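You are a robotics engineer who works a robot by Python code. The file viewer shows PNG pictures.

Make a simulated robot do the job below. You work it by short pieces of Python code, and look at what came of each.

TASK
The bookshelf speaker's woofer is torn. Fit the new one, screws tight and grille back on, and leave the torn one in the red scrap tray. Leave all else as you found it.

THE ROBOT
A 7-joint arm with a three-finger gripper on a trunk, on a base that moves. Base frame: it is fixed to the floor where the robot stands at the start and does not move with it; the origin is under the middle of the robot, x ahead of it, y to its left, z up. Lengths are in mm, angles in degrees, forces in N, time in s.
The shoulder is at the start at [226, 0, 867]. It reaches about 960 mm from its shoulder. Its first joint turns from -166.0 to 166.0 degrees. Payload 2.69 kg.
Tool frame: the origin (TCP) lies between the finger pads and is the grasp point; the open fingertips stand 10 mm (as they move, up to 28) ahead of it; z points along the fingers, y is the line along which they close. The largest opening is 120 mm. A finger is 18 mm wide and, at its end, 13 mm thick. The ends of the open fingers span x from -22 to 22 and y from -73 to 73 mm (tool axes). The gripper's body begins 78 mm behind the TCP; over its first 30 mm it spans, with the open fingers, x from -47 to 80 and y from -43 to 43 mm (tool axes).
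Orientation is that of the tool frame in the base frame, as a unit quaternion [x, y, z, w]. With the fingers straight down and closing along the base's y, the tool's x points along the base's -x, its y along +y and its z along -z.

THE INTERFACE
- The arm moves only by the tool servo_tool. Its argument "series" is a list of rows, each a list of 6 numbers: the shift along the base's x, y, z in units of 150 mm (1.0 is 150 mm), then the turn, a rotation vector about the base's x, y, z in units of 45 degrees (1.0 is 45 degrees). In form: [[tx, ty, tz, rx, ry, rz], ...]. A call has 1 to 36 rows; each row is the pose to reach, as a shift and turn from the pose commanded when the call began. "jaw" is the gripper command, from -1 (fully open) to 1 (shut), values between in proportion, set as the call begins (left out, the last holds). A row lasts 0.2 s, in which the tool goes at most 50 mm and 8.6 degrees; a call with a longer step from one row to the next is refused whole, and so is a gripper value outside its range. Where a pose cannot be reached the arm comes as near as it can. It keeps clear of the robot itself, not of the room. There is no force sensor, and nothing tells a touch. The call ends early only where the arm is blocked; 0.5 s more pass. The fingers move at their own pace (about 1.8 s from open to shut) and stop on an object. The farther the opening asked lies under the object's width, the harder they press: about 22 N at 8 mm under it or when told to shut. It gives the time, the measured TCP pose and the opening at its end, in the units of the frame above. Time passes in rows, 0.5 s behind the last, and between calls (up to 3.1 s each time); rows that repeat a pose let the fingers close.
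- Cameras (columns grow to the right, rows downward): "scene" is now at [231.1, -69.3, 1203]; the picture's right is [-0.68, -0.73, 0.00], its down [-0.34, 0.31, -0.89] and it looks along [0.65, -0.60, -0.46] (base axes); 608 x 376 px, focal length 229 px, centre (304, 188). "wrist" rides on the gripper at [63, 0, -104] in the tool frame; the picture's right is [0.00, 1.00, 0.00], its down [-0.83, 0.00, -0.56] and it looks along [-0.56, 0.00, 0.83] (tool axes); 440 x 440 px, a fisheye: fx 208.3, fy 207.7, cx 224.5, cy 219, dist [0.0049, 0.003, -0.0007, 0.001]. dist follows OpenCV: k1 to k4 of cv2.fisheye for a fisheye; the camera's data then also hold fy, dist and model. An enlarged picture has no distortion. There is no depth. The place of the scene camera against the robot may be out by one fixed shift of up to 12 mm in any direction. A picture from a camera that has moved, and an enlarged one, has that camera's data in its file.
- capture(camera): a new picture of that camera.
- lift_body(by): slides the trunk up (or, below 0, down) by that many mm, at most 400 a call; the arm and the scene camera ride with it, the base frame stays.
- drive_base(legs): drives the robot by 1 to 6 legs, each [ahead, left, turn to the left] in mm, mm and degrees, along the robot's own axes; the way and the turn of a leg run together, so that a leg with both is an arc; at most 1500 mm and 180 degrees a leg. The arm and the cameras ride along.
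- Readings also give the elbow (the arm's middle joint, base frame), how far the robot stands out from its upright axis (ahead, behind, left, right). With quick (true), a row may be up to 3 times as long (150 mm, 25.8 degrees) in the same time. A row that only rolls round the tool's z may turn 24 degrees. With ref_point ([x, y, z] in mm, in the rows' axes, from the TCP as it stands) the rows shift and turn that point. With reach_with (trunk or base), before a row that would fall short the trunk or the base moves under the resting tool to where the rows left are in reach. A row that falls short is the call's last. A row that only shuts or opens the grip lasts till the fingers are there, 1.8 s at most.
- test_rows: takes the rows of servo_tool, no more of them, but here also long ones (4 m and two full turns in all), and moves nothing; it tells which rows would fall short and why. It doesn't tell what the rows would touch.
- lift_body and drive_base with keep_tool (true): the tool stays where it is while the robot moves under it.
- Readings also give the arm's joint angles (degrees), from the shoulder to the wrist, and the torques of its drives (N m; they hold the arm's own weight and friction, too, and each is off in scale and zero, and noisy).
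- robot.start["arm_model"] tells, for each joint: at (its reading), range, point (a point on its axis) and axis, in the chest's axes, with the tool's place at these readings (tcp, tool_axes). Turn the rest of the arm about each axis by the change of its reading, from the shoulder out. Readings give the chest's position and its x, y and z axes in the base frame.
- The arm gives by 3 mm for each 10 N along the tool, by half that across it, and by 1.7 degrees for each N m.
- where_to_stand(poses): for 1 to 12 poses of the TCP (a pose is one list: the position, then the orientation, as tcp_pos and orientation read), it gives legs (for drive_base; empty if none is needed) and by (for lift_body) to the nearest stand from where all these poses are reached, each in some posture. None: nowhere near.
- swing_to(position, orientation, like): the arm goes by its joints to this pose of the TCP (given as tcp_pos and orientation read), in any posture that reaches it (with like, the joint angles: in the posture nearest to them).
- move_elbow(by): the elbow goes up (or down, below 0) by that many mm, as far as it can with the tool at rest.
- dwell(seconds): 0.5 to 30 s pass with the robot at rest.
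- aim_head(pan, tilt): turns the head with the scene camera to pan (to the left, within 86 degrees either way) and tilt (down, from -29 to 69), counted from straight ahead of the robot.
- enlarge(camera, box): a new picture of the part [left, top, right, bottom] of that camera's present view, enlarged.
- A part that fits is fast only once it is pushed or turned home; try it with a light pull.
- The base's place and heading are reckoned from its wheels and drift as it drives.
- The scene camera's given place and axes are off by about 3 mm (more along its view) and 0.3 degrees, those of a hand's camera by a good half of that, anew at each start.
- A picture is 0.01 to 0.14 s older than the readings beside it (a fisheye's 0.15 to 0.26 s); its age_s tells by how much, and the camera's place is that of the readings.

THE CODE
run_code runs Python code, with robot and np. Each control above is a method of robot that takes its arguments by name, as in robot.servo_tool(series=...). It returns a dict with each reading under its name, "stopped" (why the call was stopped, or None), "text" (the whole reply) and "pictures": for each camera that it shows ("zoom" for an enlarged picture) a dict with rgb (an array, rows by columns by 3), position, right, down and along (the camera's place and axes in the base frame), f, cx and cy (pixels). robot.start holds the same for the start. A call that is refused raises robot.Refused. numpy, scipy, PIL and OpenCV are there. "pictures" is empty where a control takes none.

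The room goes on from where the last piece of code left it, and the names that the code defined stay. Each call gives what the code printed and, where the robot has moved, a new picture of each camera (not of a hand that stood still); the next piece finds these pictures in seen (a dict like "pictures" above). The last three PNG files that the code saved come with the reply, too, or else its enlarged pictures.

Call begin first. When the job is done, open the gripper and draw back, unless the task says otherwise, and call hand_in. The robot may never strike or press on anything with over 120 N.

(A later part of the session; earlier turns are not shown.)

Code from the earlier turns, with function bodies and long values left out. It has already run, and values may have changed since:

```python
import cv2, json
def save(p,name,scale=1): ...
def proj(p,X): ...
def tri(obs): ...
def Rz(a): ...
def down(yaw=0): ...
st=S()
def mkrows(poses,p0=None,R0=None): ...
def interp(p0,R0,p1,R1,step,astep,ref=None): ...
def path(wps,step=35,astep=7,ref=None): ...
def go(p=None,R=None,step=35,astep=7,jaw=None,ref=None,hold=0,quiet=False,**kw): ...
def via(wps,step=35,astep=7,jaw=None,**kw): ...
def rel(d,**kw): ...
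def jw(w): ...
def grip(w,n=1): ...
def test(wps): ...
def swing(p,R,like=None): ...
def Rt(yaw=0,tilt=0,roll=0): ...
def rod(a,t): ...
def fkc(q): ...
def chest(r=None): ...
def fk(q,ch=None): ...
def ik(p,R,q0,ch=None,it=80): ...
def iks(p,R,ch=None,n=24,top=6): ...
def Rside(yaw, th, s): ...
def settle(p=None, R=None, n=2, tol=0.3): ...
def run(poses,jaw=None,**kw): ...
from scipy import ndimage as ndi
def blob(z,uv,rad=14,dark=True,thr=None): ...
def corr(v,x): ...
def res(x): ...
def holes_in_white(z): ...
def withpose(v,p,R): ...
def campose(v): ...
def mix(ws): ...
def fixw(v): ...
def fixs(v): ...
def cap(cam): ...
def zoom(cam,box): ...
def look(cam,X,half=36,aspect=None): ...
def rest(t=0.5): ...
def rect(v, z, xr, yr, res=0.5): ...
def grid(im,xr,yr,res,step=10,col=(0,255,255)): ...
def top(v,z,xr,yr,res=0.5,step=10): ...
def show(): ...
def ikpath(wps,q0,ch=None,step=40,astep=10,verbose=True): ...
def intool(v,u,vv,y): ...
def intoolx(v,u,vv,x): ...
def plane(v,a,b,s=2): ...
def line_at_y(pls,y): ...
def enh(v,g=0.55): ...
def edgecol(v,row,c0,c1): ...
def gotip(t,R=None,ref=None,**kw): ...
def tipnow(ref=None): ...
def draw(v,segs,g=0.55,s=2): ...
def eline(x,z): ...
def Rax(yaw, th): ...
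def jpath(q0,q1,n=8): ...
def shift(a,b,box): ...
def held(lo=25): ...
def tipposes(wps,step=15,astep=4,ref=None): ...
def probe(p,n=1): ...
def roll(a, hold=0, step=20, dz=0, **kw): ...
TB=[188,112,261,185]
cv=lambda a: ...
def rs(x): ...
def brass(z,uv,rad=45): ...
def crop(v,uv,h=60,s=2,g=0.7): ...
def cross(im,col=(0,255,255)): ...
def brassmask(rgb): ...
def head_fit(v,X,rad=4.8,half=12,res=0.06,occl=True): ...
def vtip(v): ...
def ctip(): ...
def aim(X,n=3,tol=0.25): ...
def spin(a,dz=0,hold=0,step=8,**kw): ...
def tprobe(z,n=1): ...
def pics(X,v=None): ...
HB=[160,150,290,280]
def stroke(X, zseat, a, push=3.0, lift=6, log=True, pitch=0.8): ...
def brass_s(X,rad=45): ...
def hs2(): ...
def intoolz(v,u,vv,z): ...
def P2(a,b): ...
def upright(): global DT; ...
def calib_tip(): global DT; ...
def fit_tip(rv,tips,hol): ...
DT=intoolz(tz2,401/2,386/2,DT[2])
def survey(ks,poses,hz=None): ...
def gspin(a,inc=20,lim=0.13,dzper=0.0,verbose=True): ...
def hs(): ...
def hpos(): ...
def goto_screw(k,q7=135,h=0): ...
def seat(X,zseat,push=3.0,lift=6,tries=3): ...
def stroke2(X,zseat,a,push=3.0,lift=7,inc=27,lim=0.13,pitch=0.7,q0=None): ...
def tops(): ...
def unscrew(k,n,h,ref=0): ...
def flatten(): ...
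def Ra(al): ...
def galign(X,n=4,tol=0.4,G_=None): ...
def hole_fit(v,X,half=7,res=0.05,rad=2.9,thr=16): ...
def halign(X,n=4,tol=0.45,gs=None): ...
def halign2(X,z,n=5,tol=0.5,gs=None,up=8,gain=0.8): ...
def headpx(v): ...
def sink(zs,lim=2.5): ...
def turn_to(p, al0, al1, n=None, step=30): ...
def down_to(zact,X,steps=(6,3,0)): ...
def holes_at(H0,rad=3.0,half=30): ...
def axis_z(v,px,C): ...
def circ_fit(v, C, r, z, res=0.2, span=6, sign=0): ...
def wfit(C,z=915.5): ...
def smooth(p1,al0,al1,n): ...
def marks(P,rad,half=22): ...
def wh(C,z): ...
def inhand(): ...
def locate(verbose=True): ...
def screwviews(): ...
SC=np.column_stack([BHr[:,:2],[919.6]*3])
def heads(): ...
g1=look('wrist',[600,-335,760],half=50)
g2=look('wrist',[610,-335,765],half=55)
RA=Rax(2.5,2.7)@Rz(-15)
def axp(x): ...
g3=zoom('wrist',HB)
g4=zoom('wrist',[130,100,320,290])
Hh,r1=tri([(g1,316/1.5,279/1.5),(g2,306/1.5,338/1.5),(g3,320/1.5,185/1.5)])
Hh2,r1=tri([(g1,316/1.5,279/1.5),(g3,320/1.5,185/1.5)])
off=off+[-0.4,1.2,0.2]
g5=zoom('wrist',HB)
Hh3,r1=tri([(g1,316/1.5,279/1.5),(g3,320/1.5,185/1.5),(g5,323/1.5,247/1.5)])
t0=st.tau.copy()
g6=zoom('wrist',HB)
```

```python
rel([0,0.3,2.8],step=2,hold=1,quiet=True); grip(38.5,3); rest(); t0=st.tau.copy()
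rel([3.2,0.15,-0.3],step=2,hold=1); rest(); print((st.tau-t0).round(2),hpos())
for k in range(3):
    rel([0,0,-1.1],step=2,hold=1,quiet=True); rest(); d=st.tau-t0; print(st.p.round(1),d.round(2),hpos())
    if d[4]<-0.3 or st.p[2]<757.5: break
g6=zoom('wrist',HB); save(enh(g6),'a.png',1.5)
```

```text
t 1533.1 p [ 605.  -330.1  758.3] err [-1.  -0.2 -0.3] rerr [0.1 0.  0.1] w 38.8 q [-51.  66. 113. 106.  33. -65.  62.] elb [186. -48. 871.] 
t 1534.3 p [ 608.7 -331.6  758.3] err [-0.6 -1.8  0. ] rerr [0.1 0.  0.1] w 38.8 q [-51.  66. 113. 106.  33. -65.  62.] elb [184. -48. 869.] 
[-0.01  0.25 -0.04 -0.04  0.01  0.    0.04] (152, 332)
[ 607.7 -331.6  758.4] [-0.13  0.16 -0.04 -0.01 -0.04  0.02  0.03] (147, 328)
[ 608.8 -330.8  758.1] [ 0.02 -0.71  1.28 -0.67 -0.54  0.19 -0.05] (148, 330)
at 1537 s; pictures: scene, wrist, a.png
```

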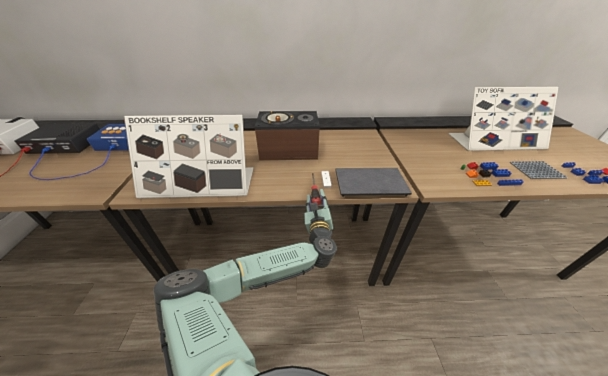

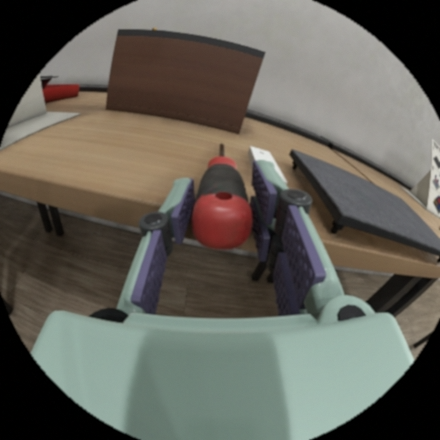

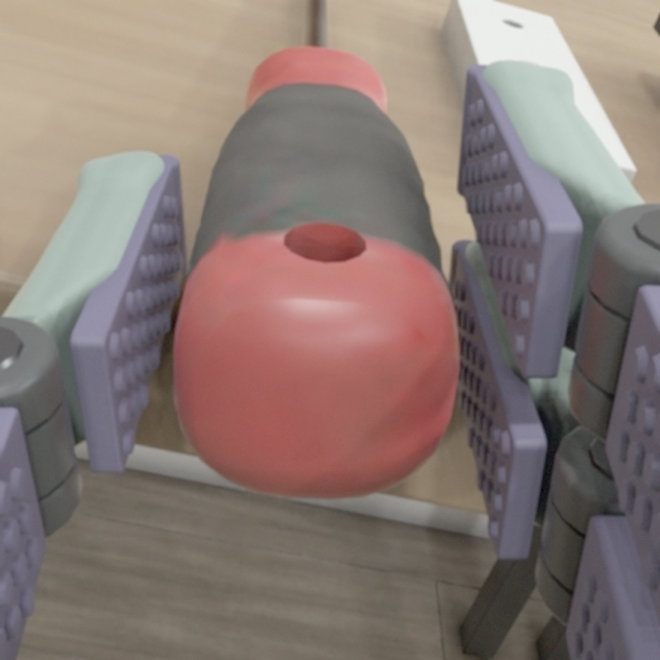

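```python
rel([0,0,0.6],step=2,quiet=True); grip(0,6); rest(); print((st.tau-t0).round(2),hpos()); g7=zoom('wrist',HB)
rel([0,0,5],step=1.5,hold=1,quiet=True); held(); rel([0,0,7],step=2,hold=1); held(); rest(); print(hpos()); g8=zoom('wrist',HB); g9=zoom('wrist',TB)
print(proj(g9,g9['tp']+g9['tR']@DT))
save(np.hstack([enh(g7),enh(g8),enh(g9)]),'a.png',1.3)
```

```text
t 1538.9 p [ 608.5 -332.2  758.3] err [-0.7 -2.4  1.6] rerr [-0.2  0.   0.1] w 32.2 q [-51.  66. 113. 106.  33. -65.  61.] elb [188. -51. 871.] 
[-0.72 -0.87  1.51 -1.05 -0.87 -0.06  0.14] (149, 330)
t 1541.7 p [ 609.9 -329.4  768.6] err [ 0.7  0.3 -0.1] rerr [-0.2  0.4  0.1] w 32.2 q [-52.  67. 112. 107.  31. -65.  62.] elb [186. -47. 876.] 
(149, 330)
[200.5 193. ]
at 1542 s; pictures: scene, wrist, a.png
```

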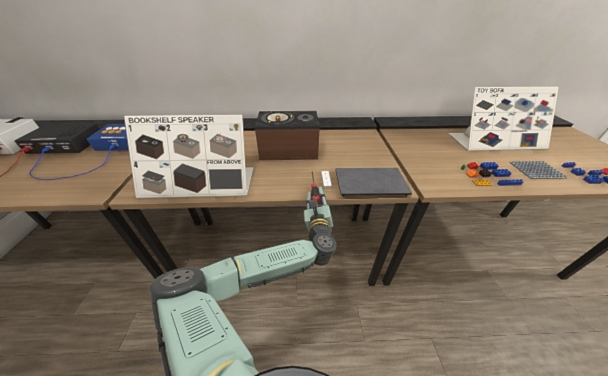

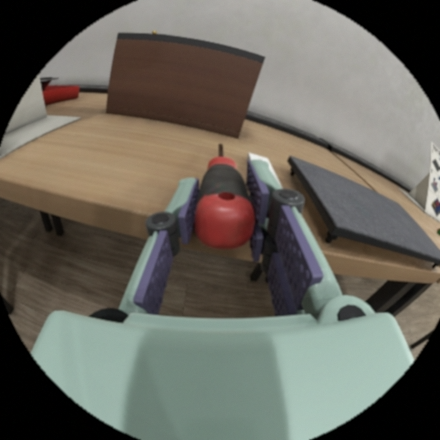

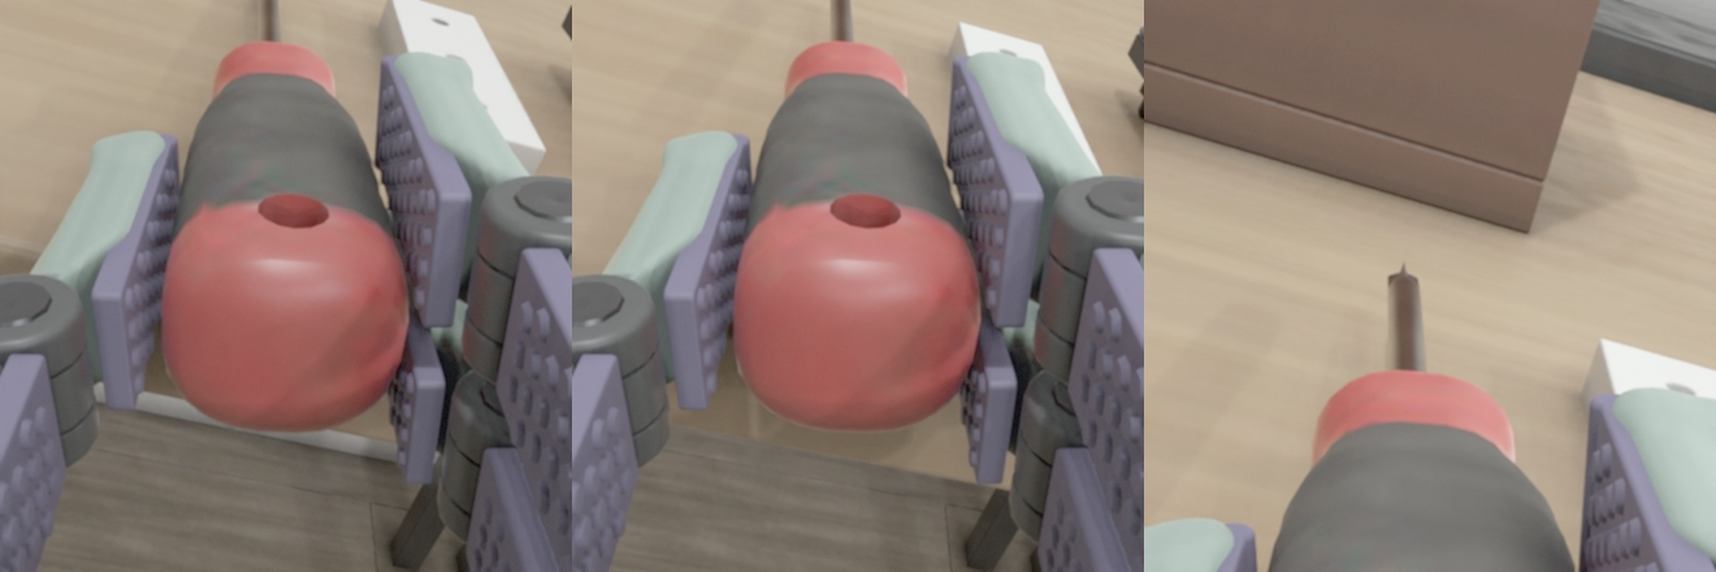

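```python
DT=intoolz(g9,199.4,208.3,182.3); print(DT)
upright(); rest(); print(hpos())
g9=zoom('wrist',TB); s=look('scene',ctip()+[0,0,10],half=30)
save(enh(g9),'a.png',2); save(enh(s),'b.png',1.2)
```

```text
[ -3.39  -3.47 182.3 ]
t 1547.8 p [ 623.9 -340.1  936. ] err [-2.2 -1.7 -0.7] rerr [-0.2 -0.1 -0.2] w 32.2 q [-37. 106.  89.  84. -87. -75. 131.] elb [ 253. -101. 1126.] 
t 1556.2 p [ 823.9 -348.9  956.1] err [ 0.5 -0.5 -1.2] rerr [ 0.1 -0.1  0.1] w 32.2 q [ -21.  106.   91.   55. -104.  -99.  146.] elb [ 510. -182. 1131.] 
t 1562.0 p [ 821.9 -343.8  955.6] err [0. 0. 0.] rerr [0. 0. 0.] w 32.2 q [ -53.  111.   75.  120. -116.  -92.  111.] elb [ 664.  -19. 1167.] 
[ 342.49 -276.57 1029.1 ]
(149, 331)
at 1563 s; pictures: scene, wrist, a.png, b.png
```

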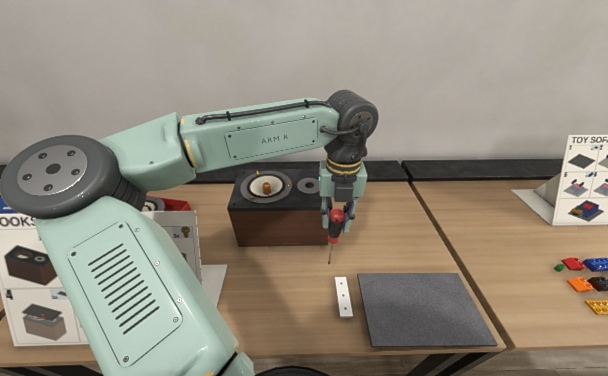

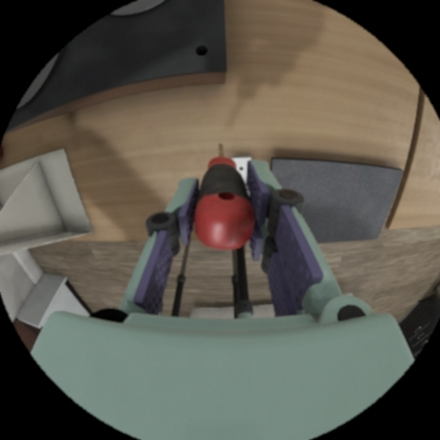

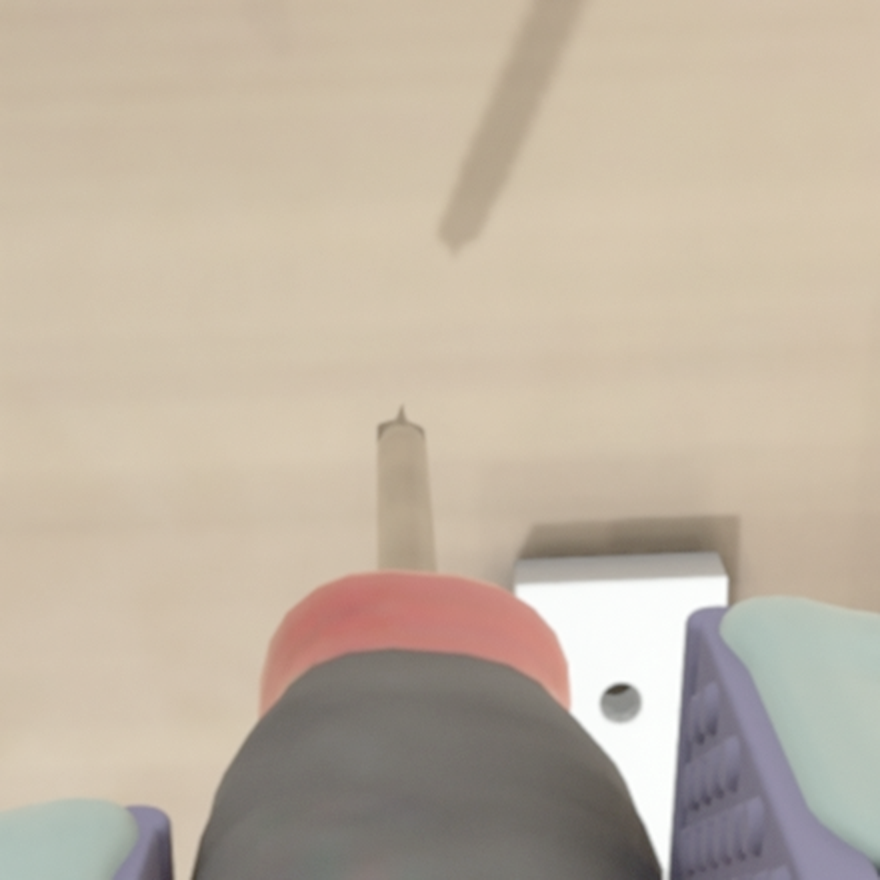

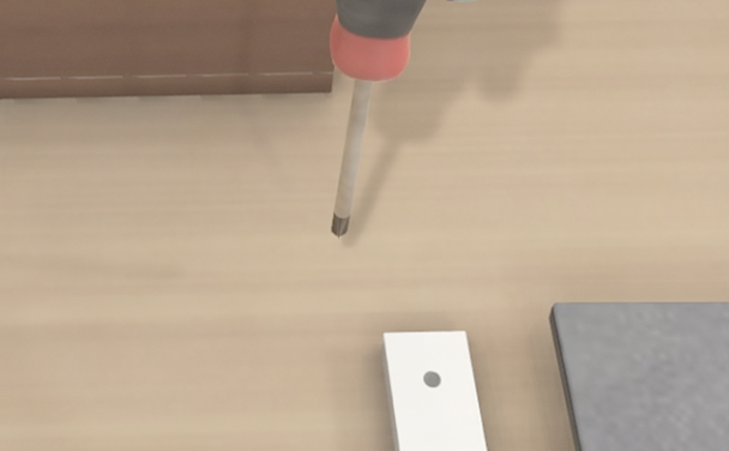

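```python
DT=intoolz(g9,200.5,208.5,182.3); print(DT)
gotip([835,-335,750],down(180),ref=DT,step=6,hold=1); rest(); t0=st.tau.copy()
for z in np.arange(745,734,-1.5):
    gotip([835,-335,z],ref=DT,step=2,hold=1,quiet=True); rest(); v=cap('wrist'); d=st.tau-t0; print(z,vtip(v).round(1),(st.p+st.R@DT).round(1),d.round(2))
    if d[1]<-2.2: break
gotip([835,-335,760],ref=DT,step=4,hold=1); rest(); print(hpos())
```

```text
[ -3.44  -3.19 182.3 ]
t 1563.9 p [ 839.4 -338.7  933.9] err [ 0.9 -0.5  1.6] rerr [-0.2  0.2  0.1] w 32.2 q [ -52.  108.   78.  119. -112.  -91.  113.] elb [ 670.  -19. 1150.] 
745.0 [ 835.2 -336.2  744.5] [ 834.5 -337.5  744.6] [ 0.14 -0.22  0.07  0.05  0.02  0.    0.  ]
743.5 [ 835.6 -336.1  743.2] [ 835.2 -336.   742.9] [ 0.13 -0.44  0.22  0.02  0.04 -0.05 -0.01]
742.0 [ 835.3 -335.8  742.1] [ 835.1 -336.3  742.2] [ 0.11 -0.36  0.    0.1   0.03 -0.04  0.  ]
740.5 [ 835.4 -335.8  742. ] [ 835.1 -336.3  742.1] [-0.03 -1.26  1.3   0.61 -0.02  0.03  0.01]
739.0 [ 835.4 -335.6  742. ] [ 835.2 -336.1  742.1] [ 0.05 -2.    2.8   1.   -0.01  0.03  0.01]
737.5 [ 835.4 -335.7  742. ] [ 835.2 -336.2  742.1] [ 0.14 -2.48  3.64  1.43  0.02  0.12  0.01]
t 1572.7 p [ 839.1 -338.7  942.5] err [ 0.7 -0.5  0.2] rerr [-0.2  0.2  0.1] w 32.2 q [ -53.  109.   77.  118. -113.  -92.  113.] elb [ 673.  -21. 1154.] 
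(149, 331)
at 1573 s; pictures: scene, wrist, 2708_zoom.png
```

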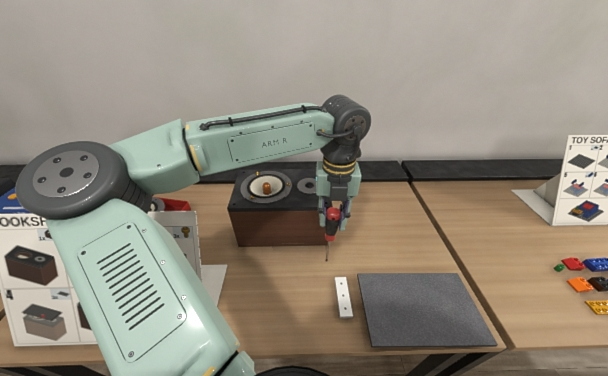

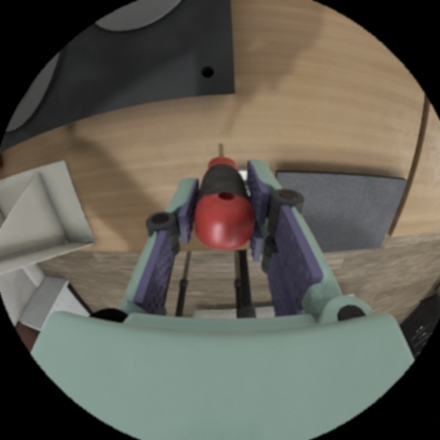

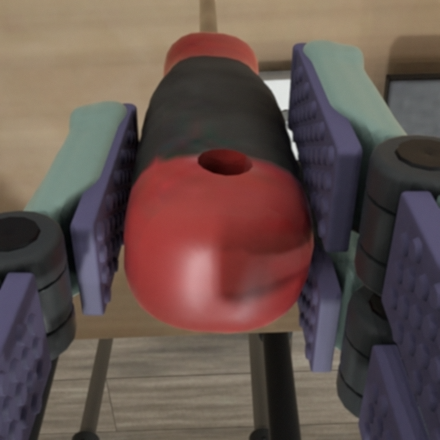

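```python
DT=intoolz(g9,200.5,208.5,183.3); print(DT)
gotip([845,-335,945],ref=DT,step=20,quiet=True); held()
gotip([950,-240,945],ref=DT,step=15,hold=1); held(); rest()
v=cap('wrist'); print(proj(v,SC).round(0))
v=look('wrist',SC.mean(0),half=60)
save(top(v,919.6,(900,1080),(-260,-80),0.25,10),'a.png')
```

```text
[ -3.67  -3.2  183.3 ]
t 1578.1 p [ 954.5 -244.5 1127.3] err [ 0.8 -1.3 -1. ] rerr [ 0.1 -0.1  0.1] w 31.9 q [ -45.  116.   68.   76. -112. -116.  140.] elb [ 689.  -67. 1196.] 
[[215. 114.]
 [156. 155.]
 [146.  84.]]
at 1579 s; pictures: scene, wrist, a.png
```

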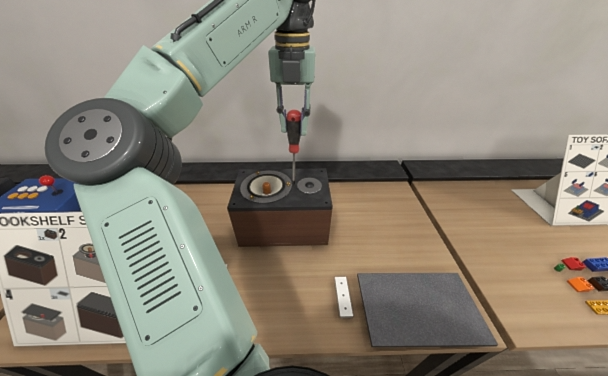

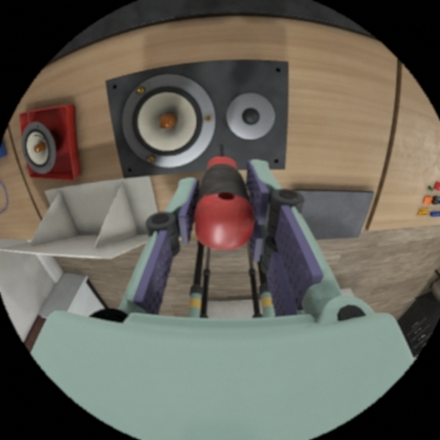

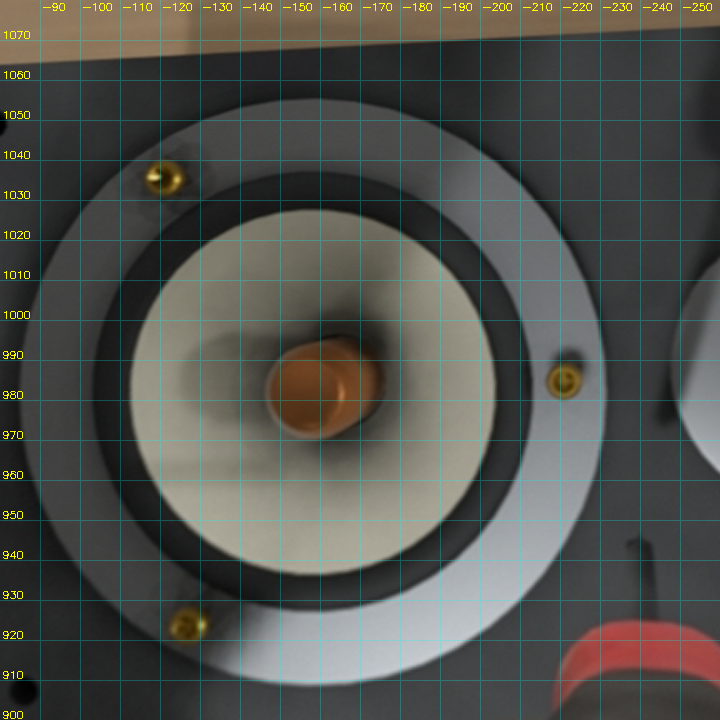

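```python
SC=np.array([[984.7,-221.0,916.7],[923.3,-127.2,916.7],[1035.6,-121.0,916.7]])
v=goto_screw(0,q7=-135,h=3); held()
c,im=head_fit(v,SC[0]+[0,0,3]); print(c); a,s=tops(); print(a)
save(np.hstack([cv2.resize(im,(440,440)),pics(SC[0]+[0,0,5],v)]),'a.png',1.2); save(enh(s),'b.png',1.5)
```

```text
t 1586.1 p [ 981.  -226.5 1110.5] err [-1.3 -1.3  0.2] rerr [-0.1  0.1 -0.1] w 32.0 q [ -45.  120.   79.   71. -116. -109. -134.] elb [ 683.  -78. 1218.] 
   aim off [0.67 0.94] tip [ 983.6 -221.7  927.1] cmd [ 984.7 -221.   927. ] r 4.33
   aim off [-0.48 -0.1 ] tip [ 985.6 -221.7  928. ] cmd [ 985.4 -220.1  927. ] r 4.33
[ 985.13 -221.77  919.7 ]
[925.95 930.36 928.4 ]
at 1588 s; pictures: scene, wrist, a.png, b.png
```

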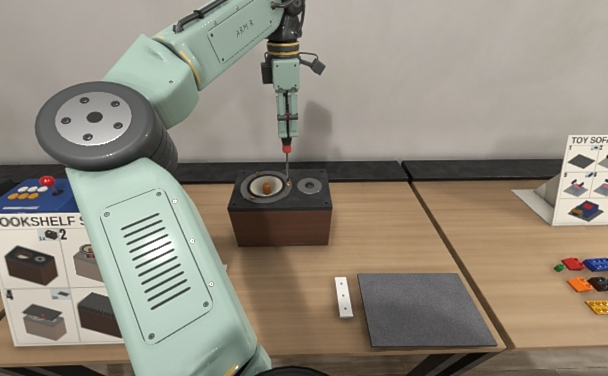

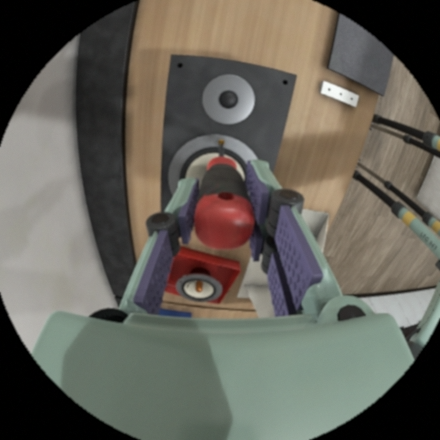

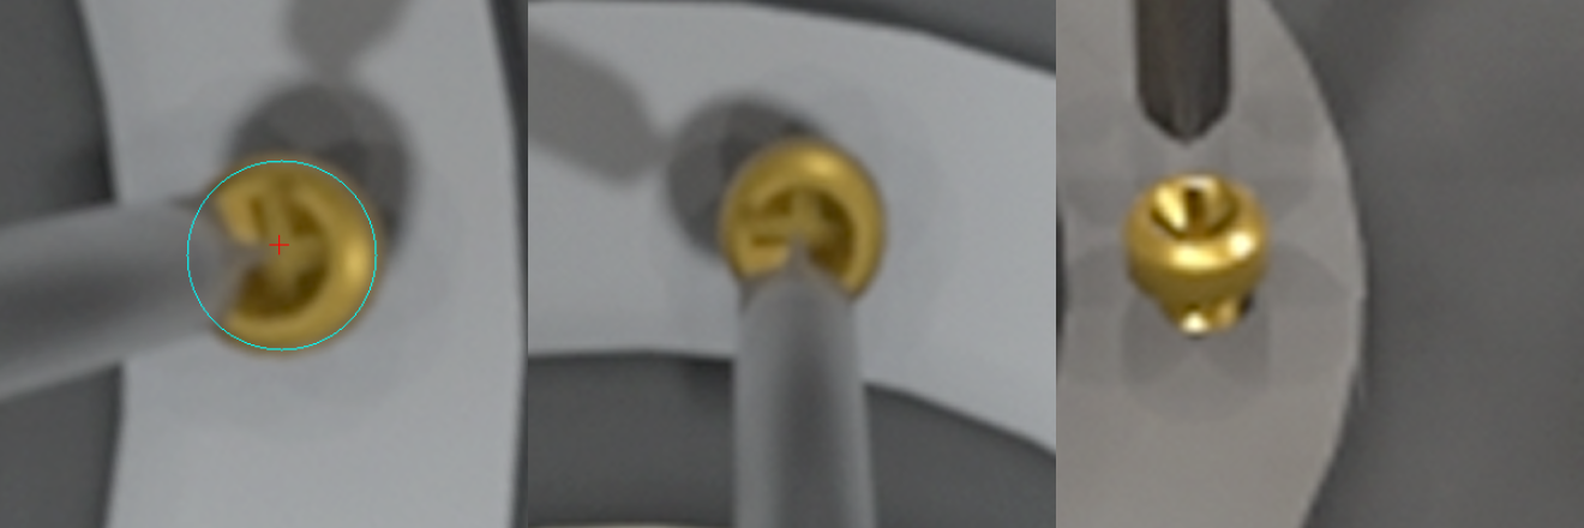

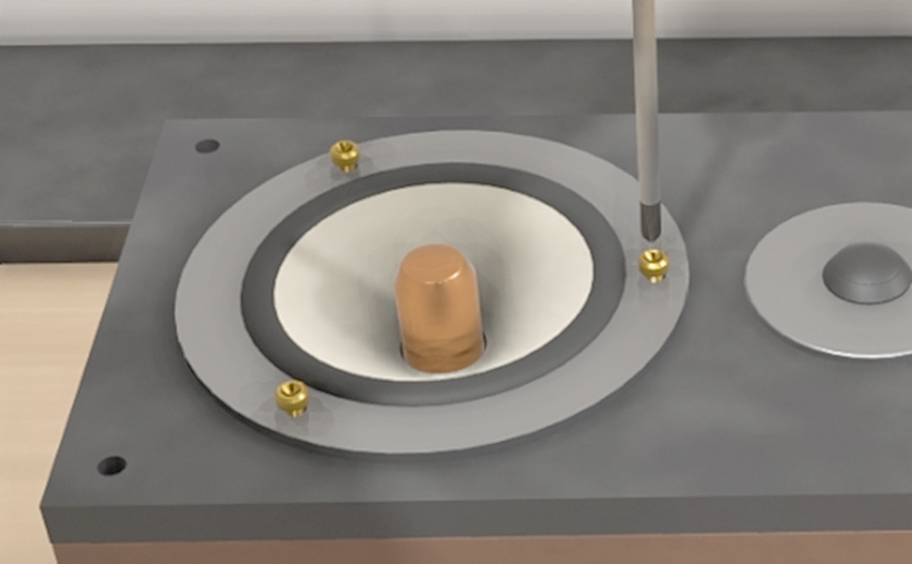

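```python
SC[0,:2]=[984.8,-221.4]
def screw_in(k,n,h,ref,inc=27):
    T=[]; rest(); a,s=tops(); print('tops',a.round(2),round(a[k]-a[ref],2))
    for i in range(n):
        P,d=stroke2(SC[k]+[0,0,h],915.8+h,270,inc=inc if h>0.9 else 12); b,s=tops(); dh=(b[k]-b[ref])-(a[k]-a[ref]); a=b; h+=dh
        s=look('scene',SC[k],half=19); T.append(np.vstack([P[:,440:],crop(s,proj(s,SC[k]+[0,0,5]),h=55,s=4)])); print('  tops',b.round(2),'moved %.2f h %.2f'%(dh,h))
        if d!=270 or dh>-0.15 or abs(hpos()[0]-149)>10: break
    save(np.hstack(T[-4:]),'a.png'); return h
h=screw_in(0,1,3.0,1)
```

```text
tops [927.72 930.33 928.43] -2.61
  off [-0.4  0.7] [0.6 0.6] [-0.6  0.6] [-0.6 -0.3] seat [ 985.7 -221.4  918.7]
    27:-0.06/918.8 54:0.00/918.9 81:0.05/918.7 108:-0.05/918.5 135:0.03/918.5 162:0.02/918.7 189:0.05/919.9 216:-0.05/917.8 243:0.02/917.8 270:0.03/919.2
  turned 270 end [ 985.6 -219.8  919.2] handle (149, 331)
  tops [927.15 930.54 928.36] moved -0.78 h 2.22
at 1610 s; pictures: scene, wrist, a.png
```

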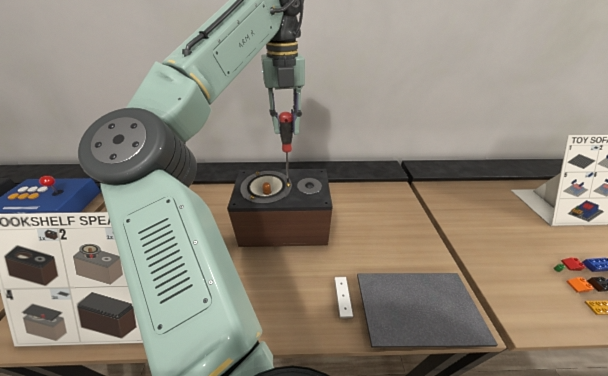

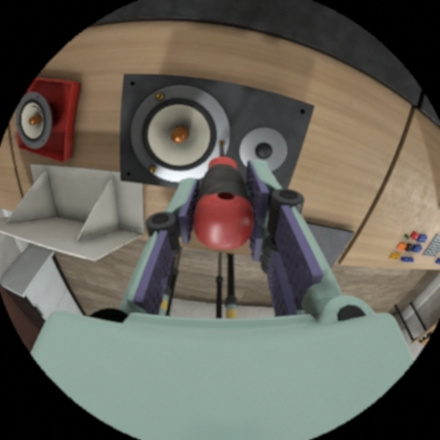

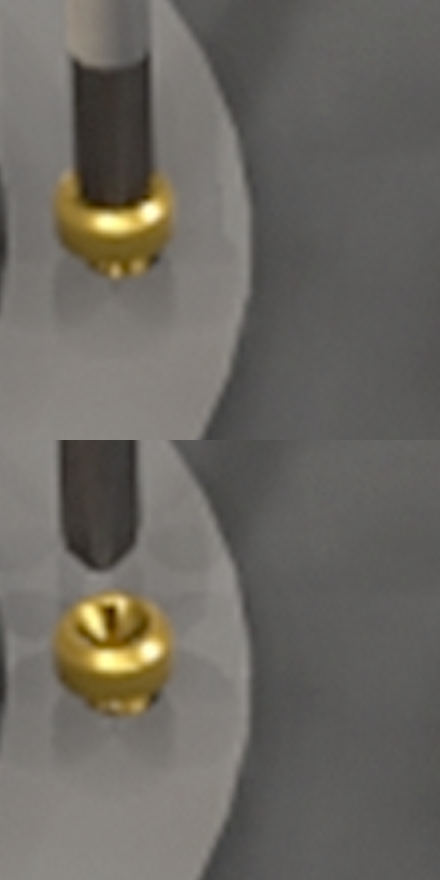

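```python
h=screw_in(0,3,2.4,1)
```

```text
tops [927.22 930.52 928.36] -3.3
  off [ 0.  -1.2] [ 1.  -0.1] [-0.1  0. ] seat [ 986.1 -221.5  918.5]
    27:0.03/918.6 54:0.03/918.6 81:0.02/917.2 108:-0.05/917.9 135:-0.01/918.7 162:0.02/918.5 189:0.03/917.9 216:-0.02/917.3 243:0.05/917.9 270:0.04/917.7
  turned 270 end [ 986.2 -220.   917.6] handle (149, 331)
  tops [926.85 930.42 928.49] moved -0.27 h 2.13
  off [-0.7 -0.9] [-0.7  0. ] [-0.8  1.2] [-0.8 -0. ] seat [ 984.2 -220.8  920.5]
  off [0.6 0.1] seat [ 984.8 -221.3  920.5]
  off [ 0.1 -0.1] seat [ 985.3 -219.8  920.9]
Traceback (most recent call last):
  File "code187", line 1, in <module>
    h=screw_in(0,3,2.4,1)
  File "code186", line 5, in screw_in
    P,d=stroke2(SC[k]+[0,0,h],915.8+h,270,inc=inc if h>0.9 else 12); b,s=tops(); dh=(b[k]-b[ref])-(a[k]-a[ref]); a=b; h+=dh
        ~~~~~~~^^^^^^^^^^^^^^^^^^^^^^^^^^^^^^^^^^^^^^^^^^^^^^^^^^^^
  File "code97", line 7, in stroke2
    if not seat(X,zseat,push): raise RuntimeError('no seat')
                               ^^^^^^^^^^^^^^^^^^^^^^^^^^^^^
RuntimeError: no seat
at 1653 s; pictures: scene, wrist, 2842_zoom.png, 2845_zoom.png, 2849_zoom.png
```

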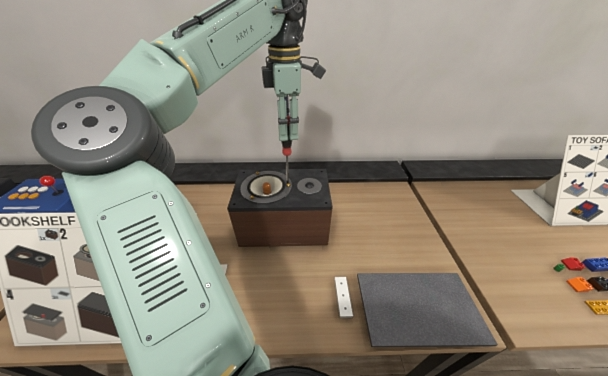

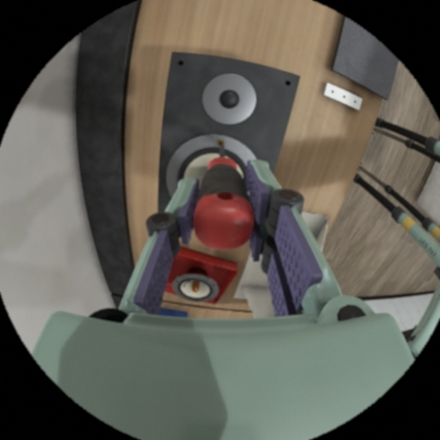

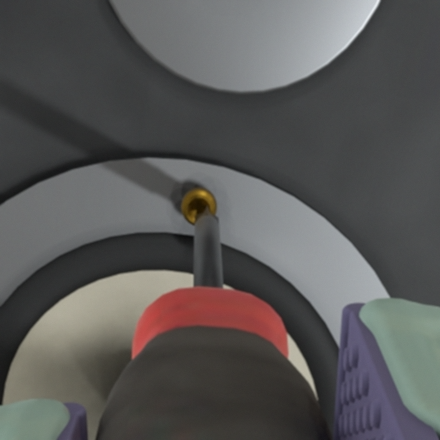

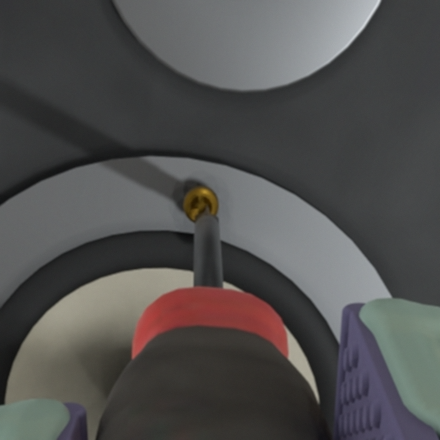

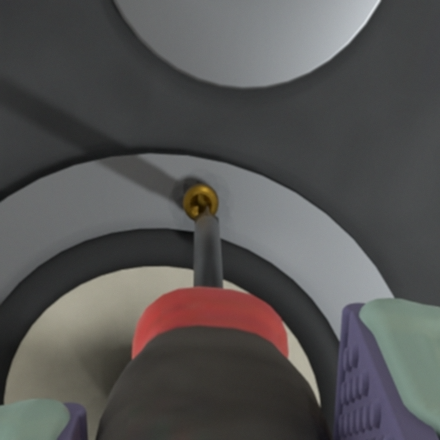

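```python
t=ctip(); gotip([t[0],t[1],935],ref=DT,step=3,hold=1); rest(); print(hpos())
g10=zoom('wrist',TB); print(proj(g10,vtip(g10)))
a=enh(g9)[150:300,130:280]; b=enh(g10)[150:300,130:280]
save(np.hstack([a,b]),'a.png',4); save(enh(zoom('wrist',HB)),'b.png',1.3)
```

```text
t 1654.5 p [ 981.7 -225.  1119. ] err [ 0.9 -1.   0.7] rerr [-0.1 -0.1 -0.2] w 32.0 q [ -44.  120.   78.   70. -116. -110. -135.] elb [ 681.  -76. 1217.] 
(149, 331)
[200.5 208.5]
at 1655 s; pictures: scene, wrist, a.png, b.png
```

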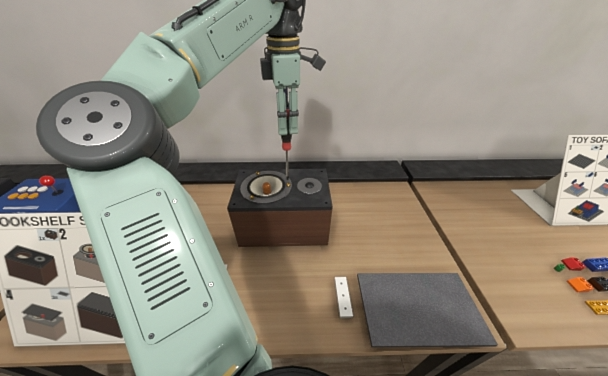

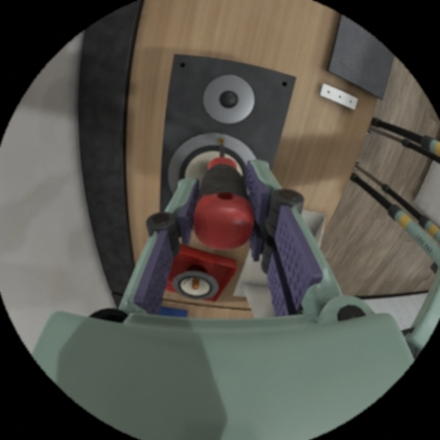

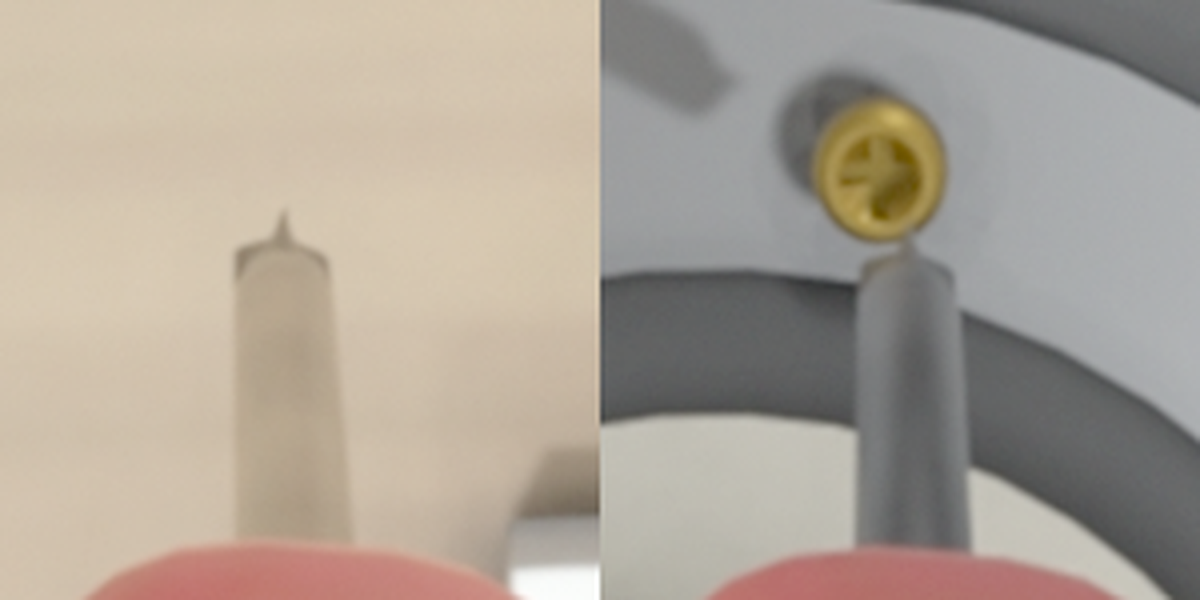

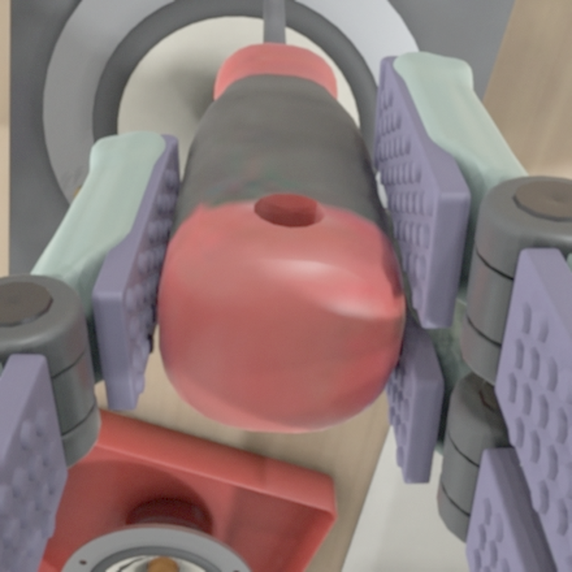

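```python
def collar(v):
    im=cv2.GaussianBlur(v['rgb'],(0,0),1.0).astype(float); rr=(im[...,0]-im[...,1])/(im[...,0]+im[...,1]+8)
    m=rr>0.30; m[:265]=0; m[375:]=0; m[:,:110]=0; m[:,315:]=0; m=ndi.binary_opening(m,iterations=2)
    cols=np.nonzero(m.any(0))[0]; tp_=np.array([np.nonzero(m[:,c])[0].min() for c in cols]); y0=np.sort(tp_)[:40].mean()
    xs=[]
    for y in range(int(y0)+15,int(y0)+45):
        w_=np.nonzero(m[y])[0]
        if len(w_): xs.append((w_.min()+w_.max())/2)
    return np.array([np.median(xs),y0])
c9,c10=collar(g9),collar(g10); print(c9,c10)
TIPPX=np.array([206.5,210.8]); CREF=c10
def updtip(v):
    global DT
    d=collar(v)-CREF
    if np.abs(d).max()>12: raise RuntimeError('driver moved in grip %s'%d)
    px=TIPPX+1.6*d; DT=intoolz(v,px[0],px[1],183.3); return px
print(updtip(g9),DT); print(updtip(g10),DT)
def seat(X,zseat,push=3.0,lift=6,tries=4):
    for k in range(tries):
        t=ctip(); gotip([t[0],t[1],zseat+lift],ref=DT,step=4,hold=1,quiet=True); es=[]
        for i in range(4):
            rest(); v=zoom('wrist',TB); updtip(v); c,im=head_fit(v,X); e=(c-vtip(v))[:2]; es.append(e.round(1))
            if np.linalg.norm(e)<0.65: break
            gotip(ctip()+np.r_[0.65*e,0],ref=DT,step=3,hold=1,quiet=True)
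        t=ctip(); gotip([t[0],t[1],zseat+1],ref=DT,step=2,quiet=True); gotip([t[0],t[1],zseat-push],ref=DT,step=2,hold=1,quiet=True); rest(); v0=zoom('wrist',TB)
        print('  DT',DT[:2].round(1),'off',*es,'seat',vtip(v0).round(1))
        if vtip(v0)[2]<zseat+1.8: return True
    return False
gotip([*SC[0][:2],927],ref=DT,step=4,hold=1)
h=screw_in(0,2,2.0,1)
```

```text
[206.75 288.5 ] [209.25 289.35]
[202.5  209.44] [ -3.9   -2.69 183.3 ]
[206.5 210.8] [ -4.22  -1.68 183.3 ]
t 1656.0 p [ 986.4 -226.2 1111.7] err [ 2.3 -0.3  1.4] rerr [-0.1 -0.1 -0.2] w 32.0 q [ -44.  119.   78.   70. -115. -110. -135.] elb [ 683.  -76. 1213.] 
tops [926.8  930.59 928.37] -3.79
  DT [-4.3 -1.6] off [-1.7  1. ] [0.3 1.2] [-1. -0.] [-1.1  0.1] seat [ 984.9 -221.4  918.3]
    27:-0.01/918.3 54:-0.03/918.2 81:0.07/917.7 108:-0.05/917.6 135:0.04/917.1 162:0.03/916.7 189:0.04/916.6 216:0.04/918.0 243:0.01/917.6 270:0.03/916.6
  turned 270 end [ 982.9 -221.3  916.4] handle (154, 335)
  tops [926.05 930.54 928.34] moved -0.70 h 1.30
  DT [-2.2 -1. ] off [2.3 3.1] [0.8 0.5] [-0.5  0.4] seat [ 985.1 -220.2  916.7]
    27:0.05/916.9 54:0.06/916.7 81:0.01/916.3 108:0.03/916.9 135:0.02/917.2 162:-0.08/917.1 189:-0.04/916.4 216:0.04/916.5 243:0.01/917.2 270:-0.04/916.6
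  turned 270 end [ 984.1 -220.8  917. ] handle (153, 334)
  tops [925.16 930.4  928.37] moved -0.75 h 0.54
at 1701 s; pictures: scene, wrist, a.png
```

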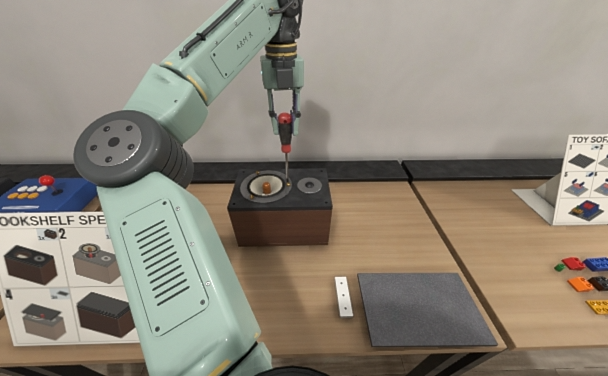

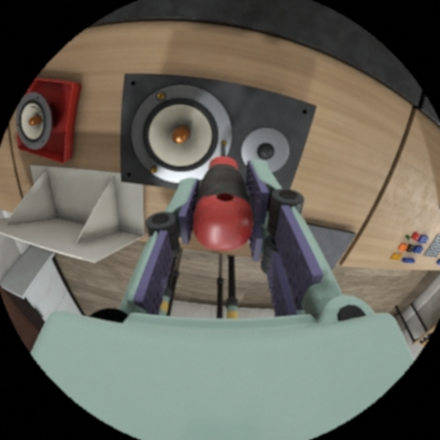

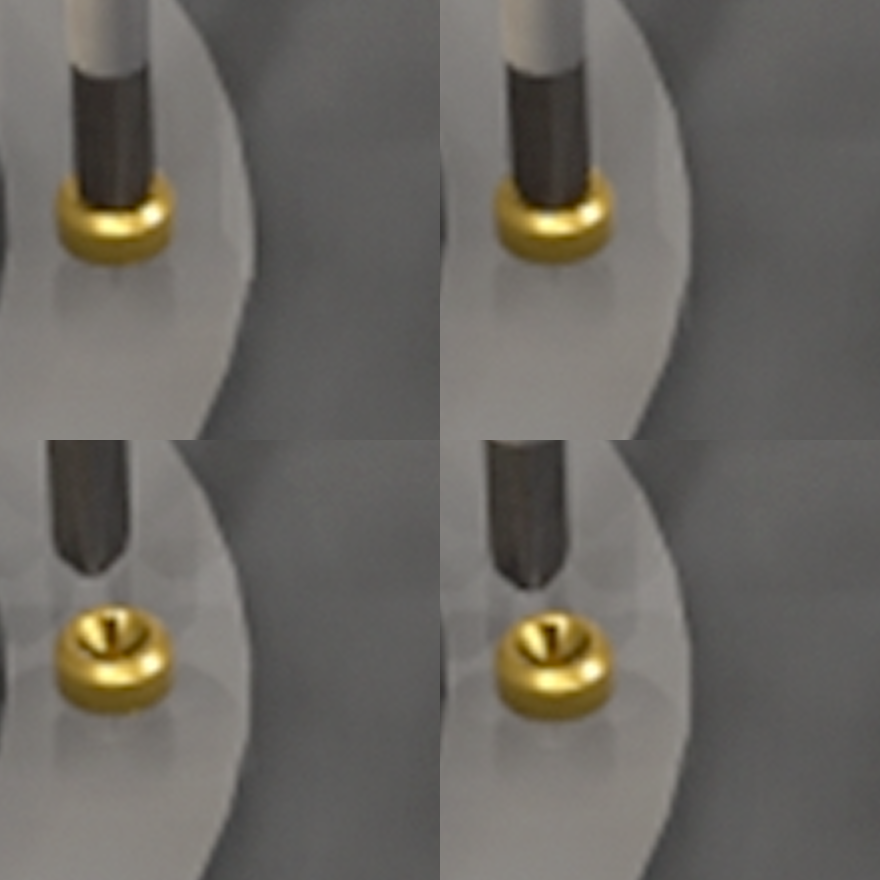

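```python
def capc():
    v=zoom('wrist',HB); im=cv2.GaussianBlur(v['rgb'],(0,0),1.2).astype(float); rr=(im[...,0]-im[...,1])/(im[...,0]+im[...,1]+8)
    m=ndi.binary_opening(rr>0.2,iterations=2); lab,n=ndi.label(m); k=lab[290,200] or lab[200,180] or lab[300,230]; mm=ndi.binary_fill_holes(lab==k)
    xs=[]; 
    for y in range(215,275,4):
        w_=np.nonzero(mm[y])[0]
        if len(w_) and 170<w_.max()-w_.min()<205: xs.append((w_.min()+w_.max())/2)
    bs=[np.nonzero(mm[:,x])[0].max() for x in range(195,245,4) if mm[:,x].any()]
    return np.array([np.median(xs) if xs else np.nan,np.median(bs)]),v
t=ctip(); gotip([t[0]+5,t[1]-4,935],ref=DT,step=4,hold=1); rest()
g11=zoom('wrist',TB); cp_,vh=capc(); print(collar(g11),cp_)
save(np.hstack([enh(g10)[150:300,130:280],enh(g11)[150:300,130:280]]),'a.png',4); save(enh(vh),'b.png',1.3)
```

```text
t 1701.6 p [ 991.9 -224.4 1116.5] err [ 0.3 -0.3 -1.8] rerr [-0.  -0.3  0.1] w 32.0 q [ -41.  115.   72.   67. -108. -115.  134.] elb [ 703.  -77. 1188.] 
[213.75 286.25] [213. 335.]
at 1702 s; pictures: scene, wrist, a.png, b.png
```

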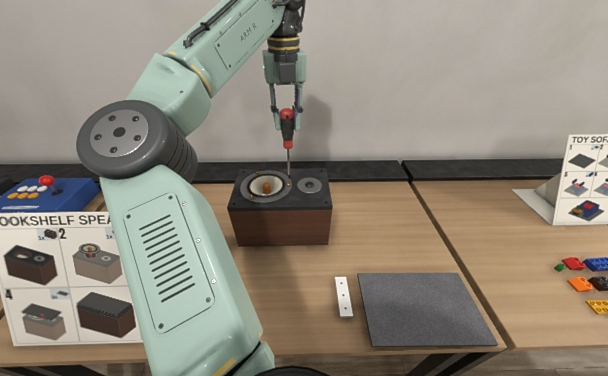

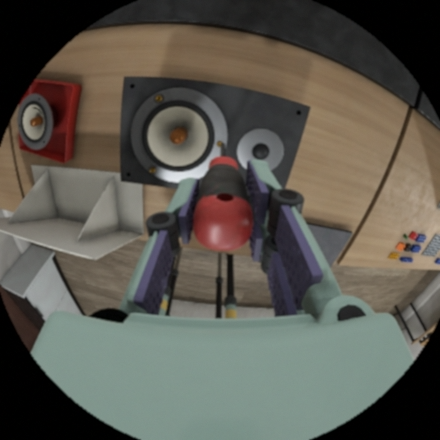

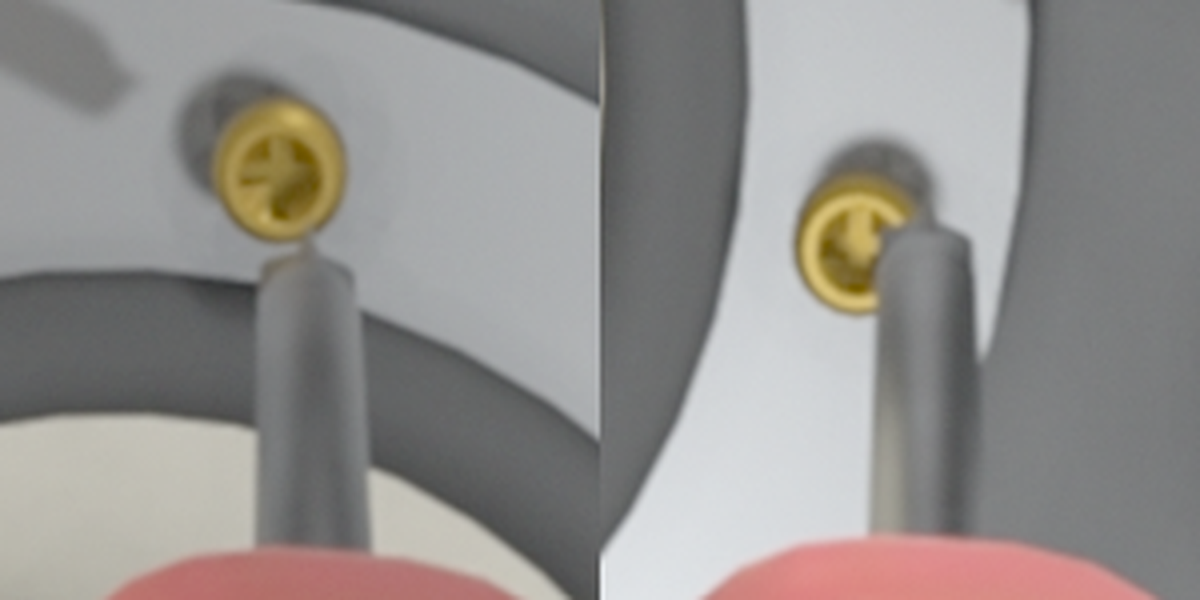

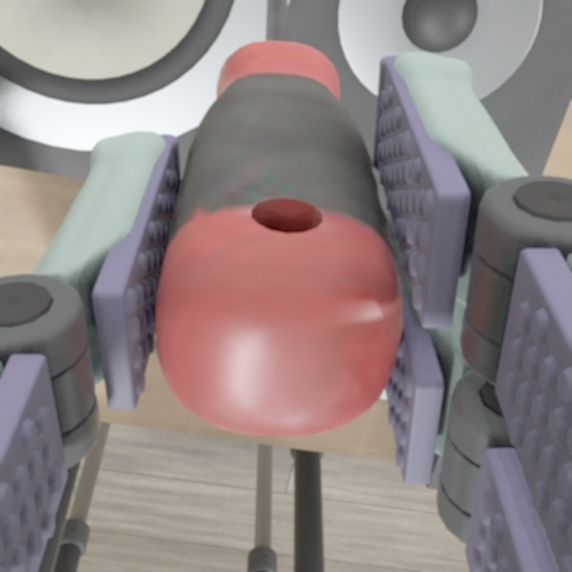

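```python
def shaftx(v):
    g=cv2.GaussianBlur(v['rgb'].astype(np.float32),(0,0),0.8).mean(2); gx=np.abs(np.gradient(np.log(g+5),axis=1)); gx=np.minimum(gx,0.06)
    rows=np.arange(232,280); best=(-1,)
    for x0 in np.arange(188,228,0.25):
        for sl in np.arange(-0.06,0.11,0.02):
            xc=x0+sl*(rows-210); hw=11.4+(rows-210)*0.04
            s_=np.sqrt(ndi.map_coordinates(gx,[rows,xc-hw],order=1).mean())+np.sqrt(ndi.map_coordinates(gx,[rows,xc+hw],order=1).mean())
            s_-=0.6*abs(sl-(0.045-(x0-200.5)*0.004))
            if s_>best[0]: best=(s_,x0,sl)
    return best
for g_ in (g9,g10,g11): print(shaftx(g_))
CREF=collar(g11); CAPREF=cp_.copy(); TIPPX=np.array([211.2,203.1]); st.capd=0.
def updtip(v,cap_=False):
    global DT
    d=collar(v)-CREF
    if cap_: st.capd=capc()[0][1]-CAPREF[1]
    if np.abs(d).max()>16 or abs(st.capd)>18: raise RuntimeError('driver moved in grip %s %s'%(d,st.capd))
    px=np.array([shaftx(v)[1],TIPPX[1]+1.37*d[1]-0.69*st.capd])
    if abs(px[0]-(TIPPX[0]+1.4*d[0]))>6: px[0]=TIPPX[0]+1.4*d[0]
    DT=intoolz(v,px[0],px[1],183.3); return px
print(updtip(g11,True),DT)
def seat(X,zseat,push=3.0,lift=6,tries=4):
    for k in range(tries):
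        t=ctip(); gotip([t[0],t[1],zseat+lift],ref=DT,step=4,hold=1,quiet=True); es=[]
        for i in range(4):
            rest(); v=zoom('wrist',TB); px=updtip(v,i==0); c,im=head_fit(v,X); e=(c-vtip(v))[:2]; es.append(e.round(1))
            if np.linalg.norm(e)<0.65: break
            gotip(ctip()+np.r_[0.65*e,0],ref=DT,step=3,hold=1,quiet=True)
        t=ctip(); gotip([t[0],t[1],zseat+1],ref=DT,step=2,quiet=True); gotip([t[0],t[1],zseat-push],ref=DT,step=2,hold=1,quiet=True); rest(); v0=zoom('wrist',TB)
        print('  px',px.round(1),'DT',DT[:2].round(1),'off',*es,'seat',vtip(v0).round(1))
        if vtip(v0)[2]<zseat+1.8:
            # put the commanded tip on the screw's axis so the stroke does not lever the handle
            return True
    return False
```

```text
(np.float64(0.4785682870388031), np.float64(200.25), np.float64(0.04000000000000002))
(np.float64(0.4879547953605652), np.float64(206.75), np.float64(0.020000000000000018))
(np.float64(0.48550586061477663), np.float64(210.0), np.float64(1.3877787807814457e-17))
[210.  203.1] [ -2.34  -0.79 183.3 ]
at 1702 s; pictures: 2942_zoom.png
```

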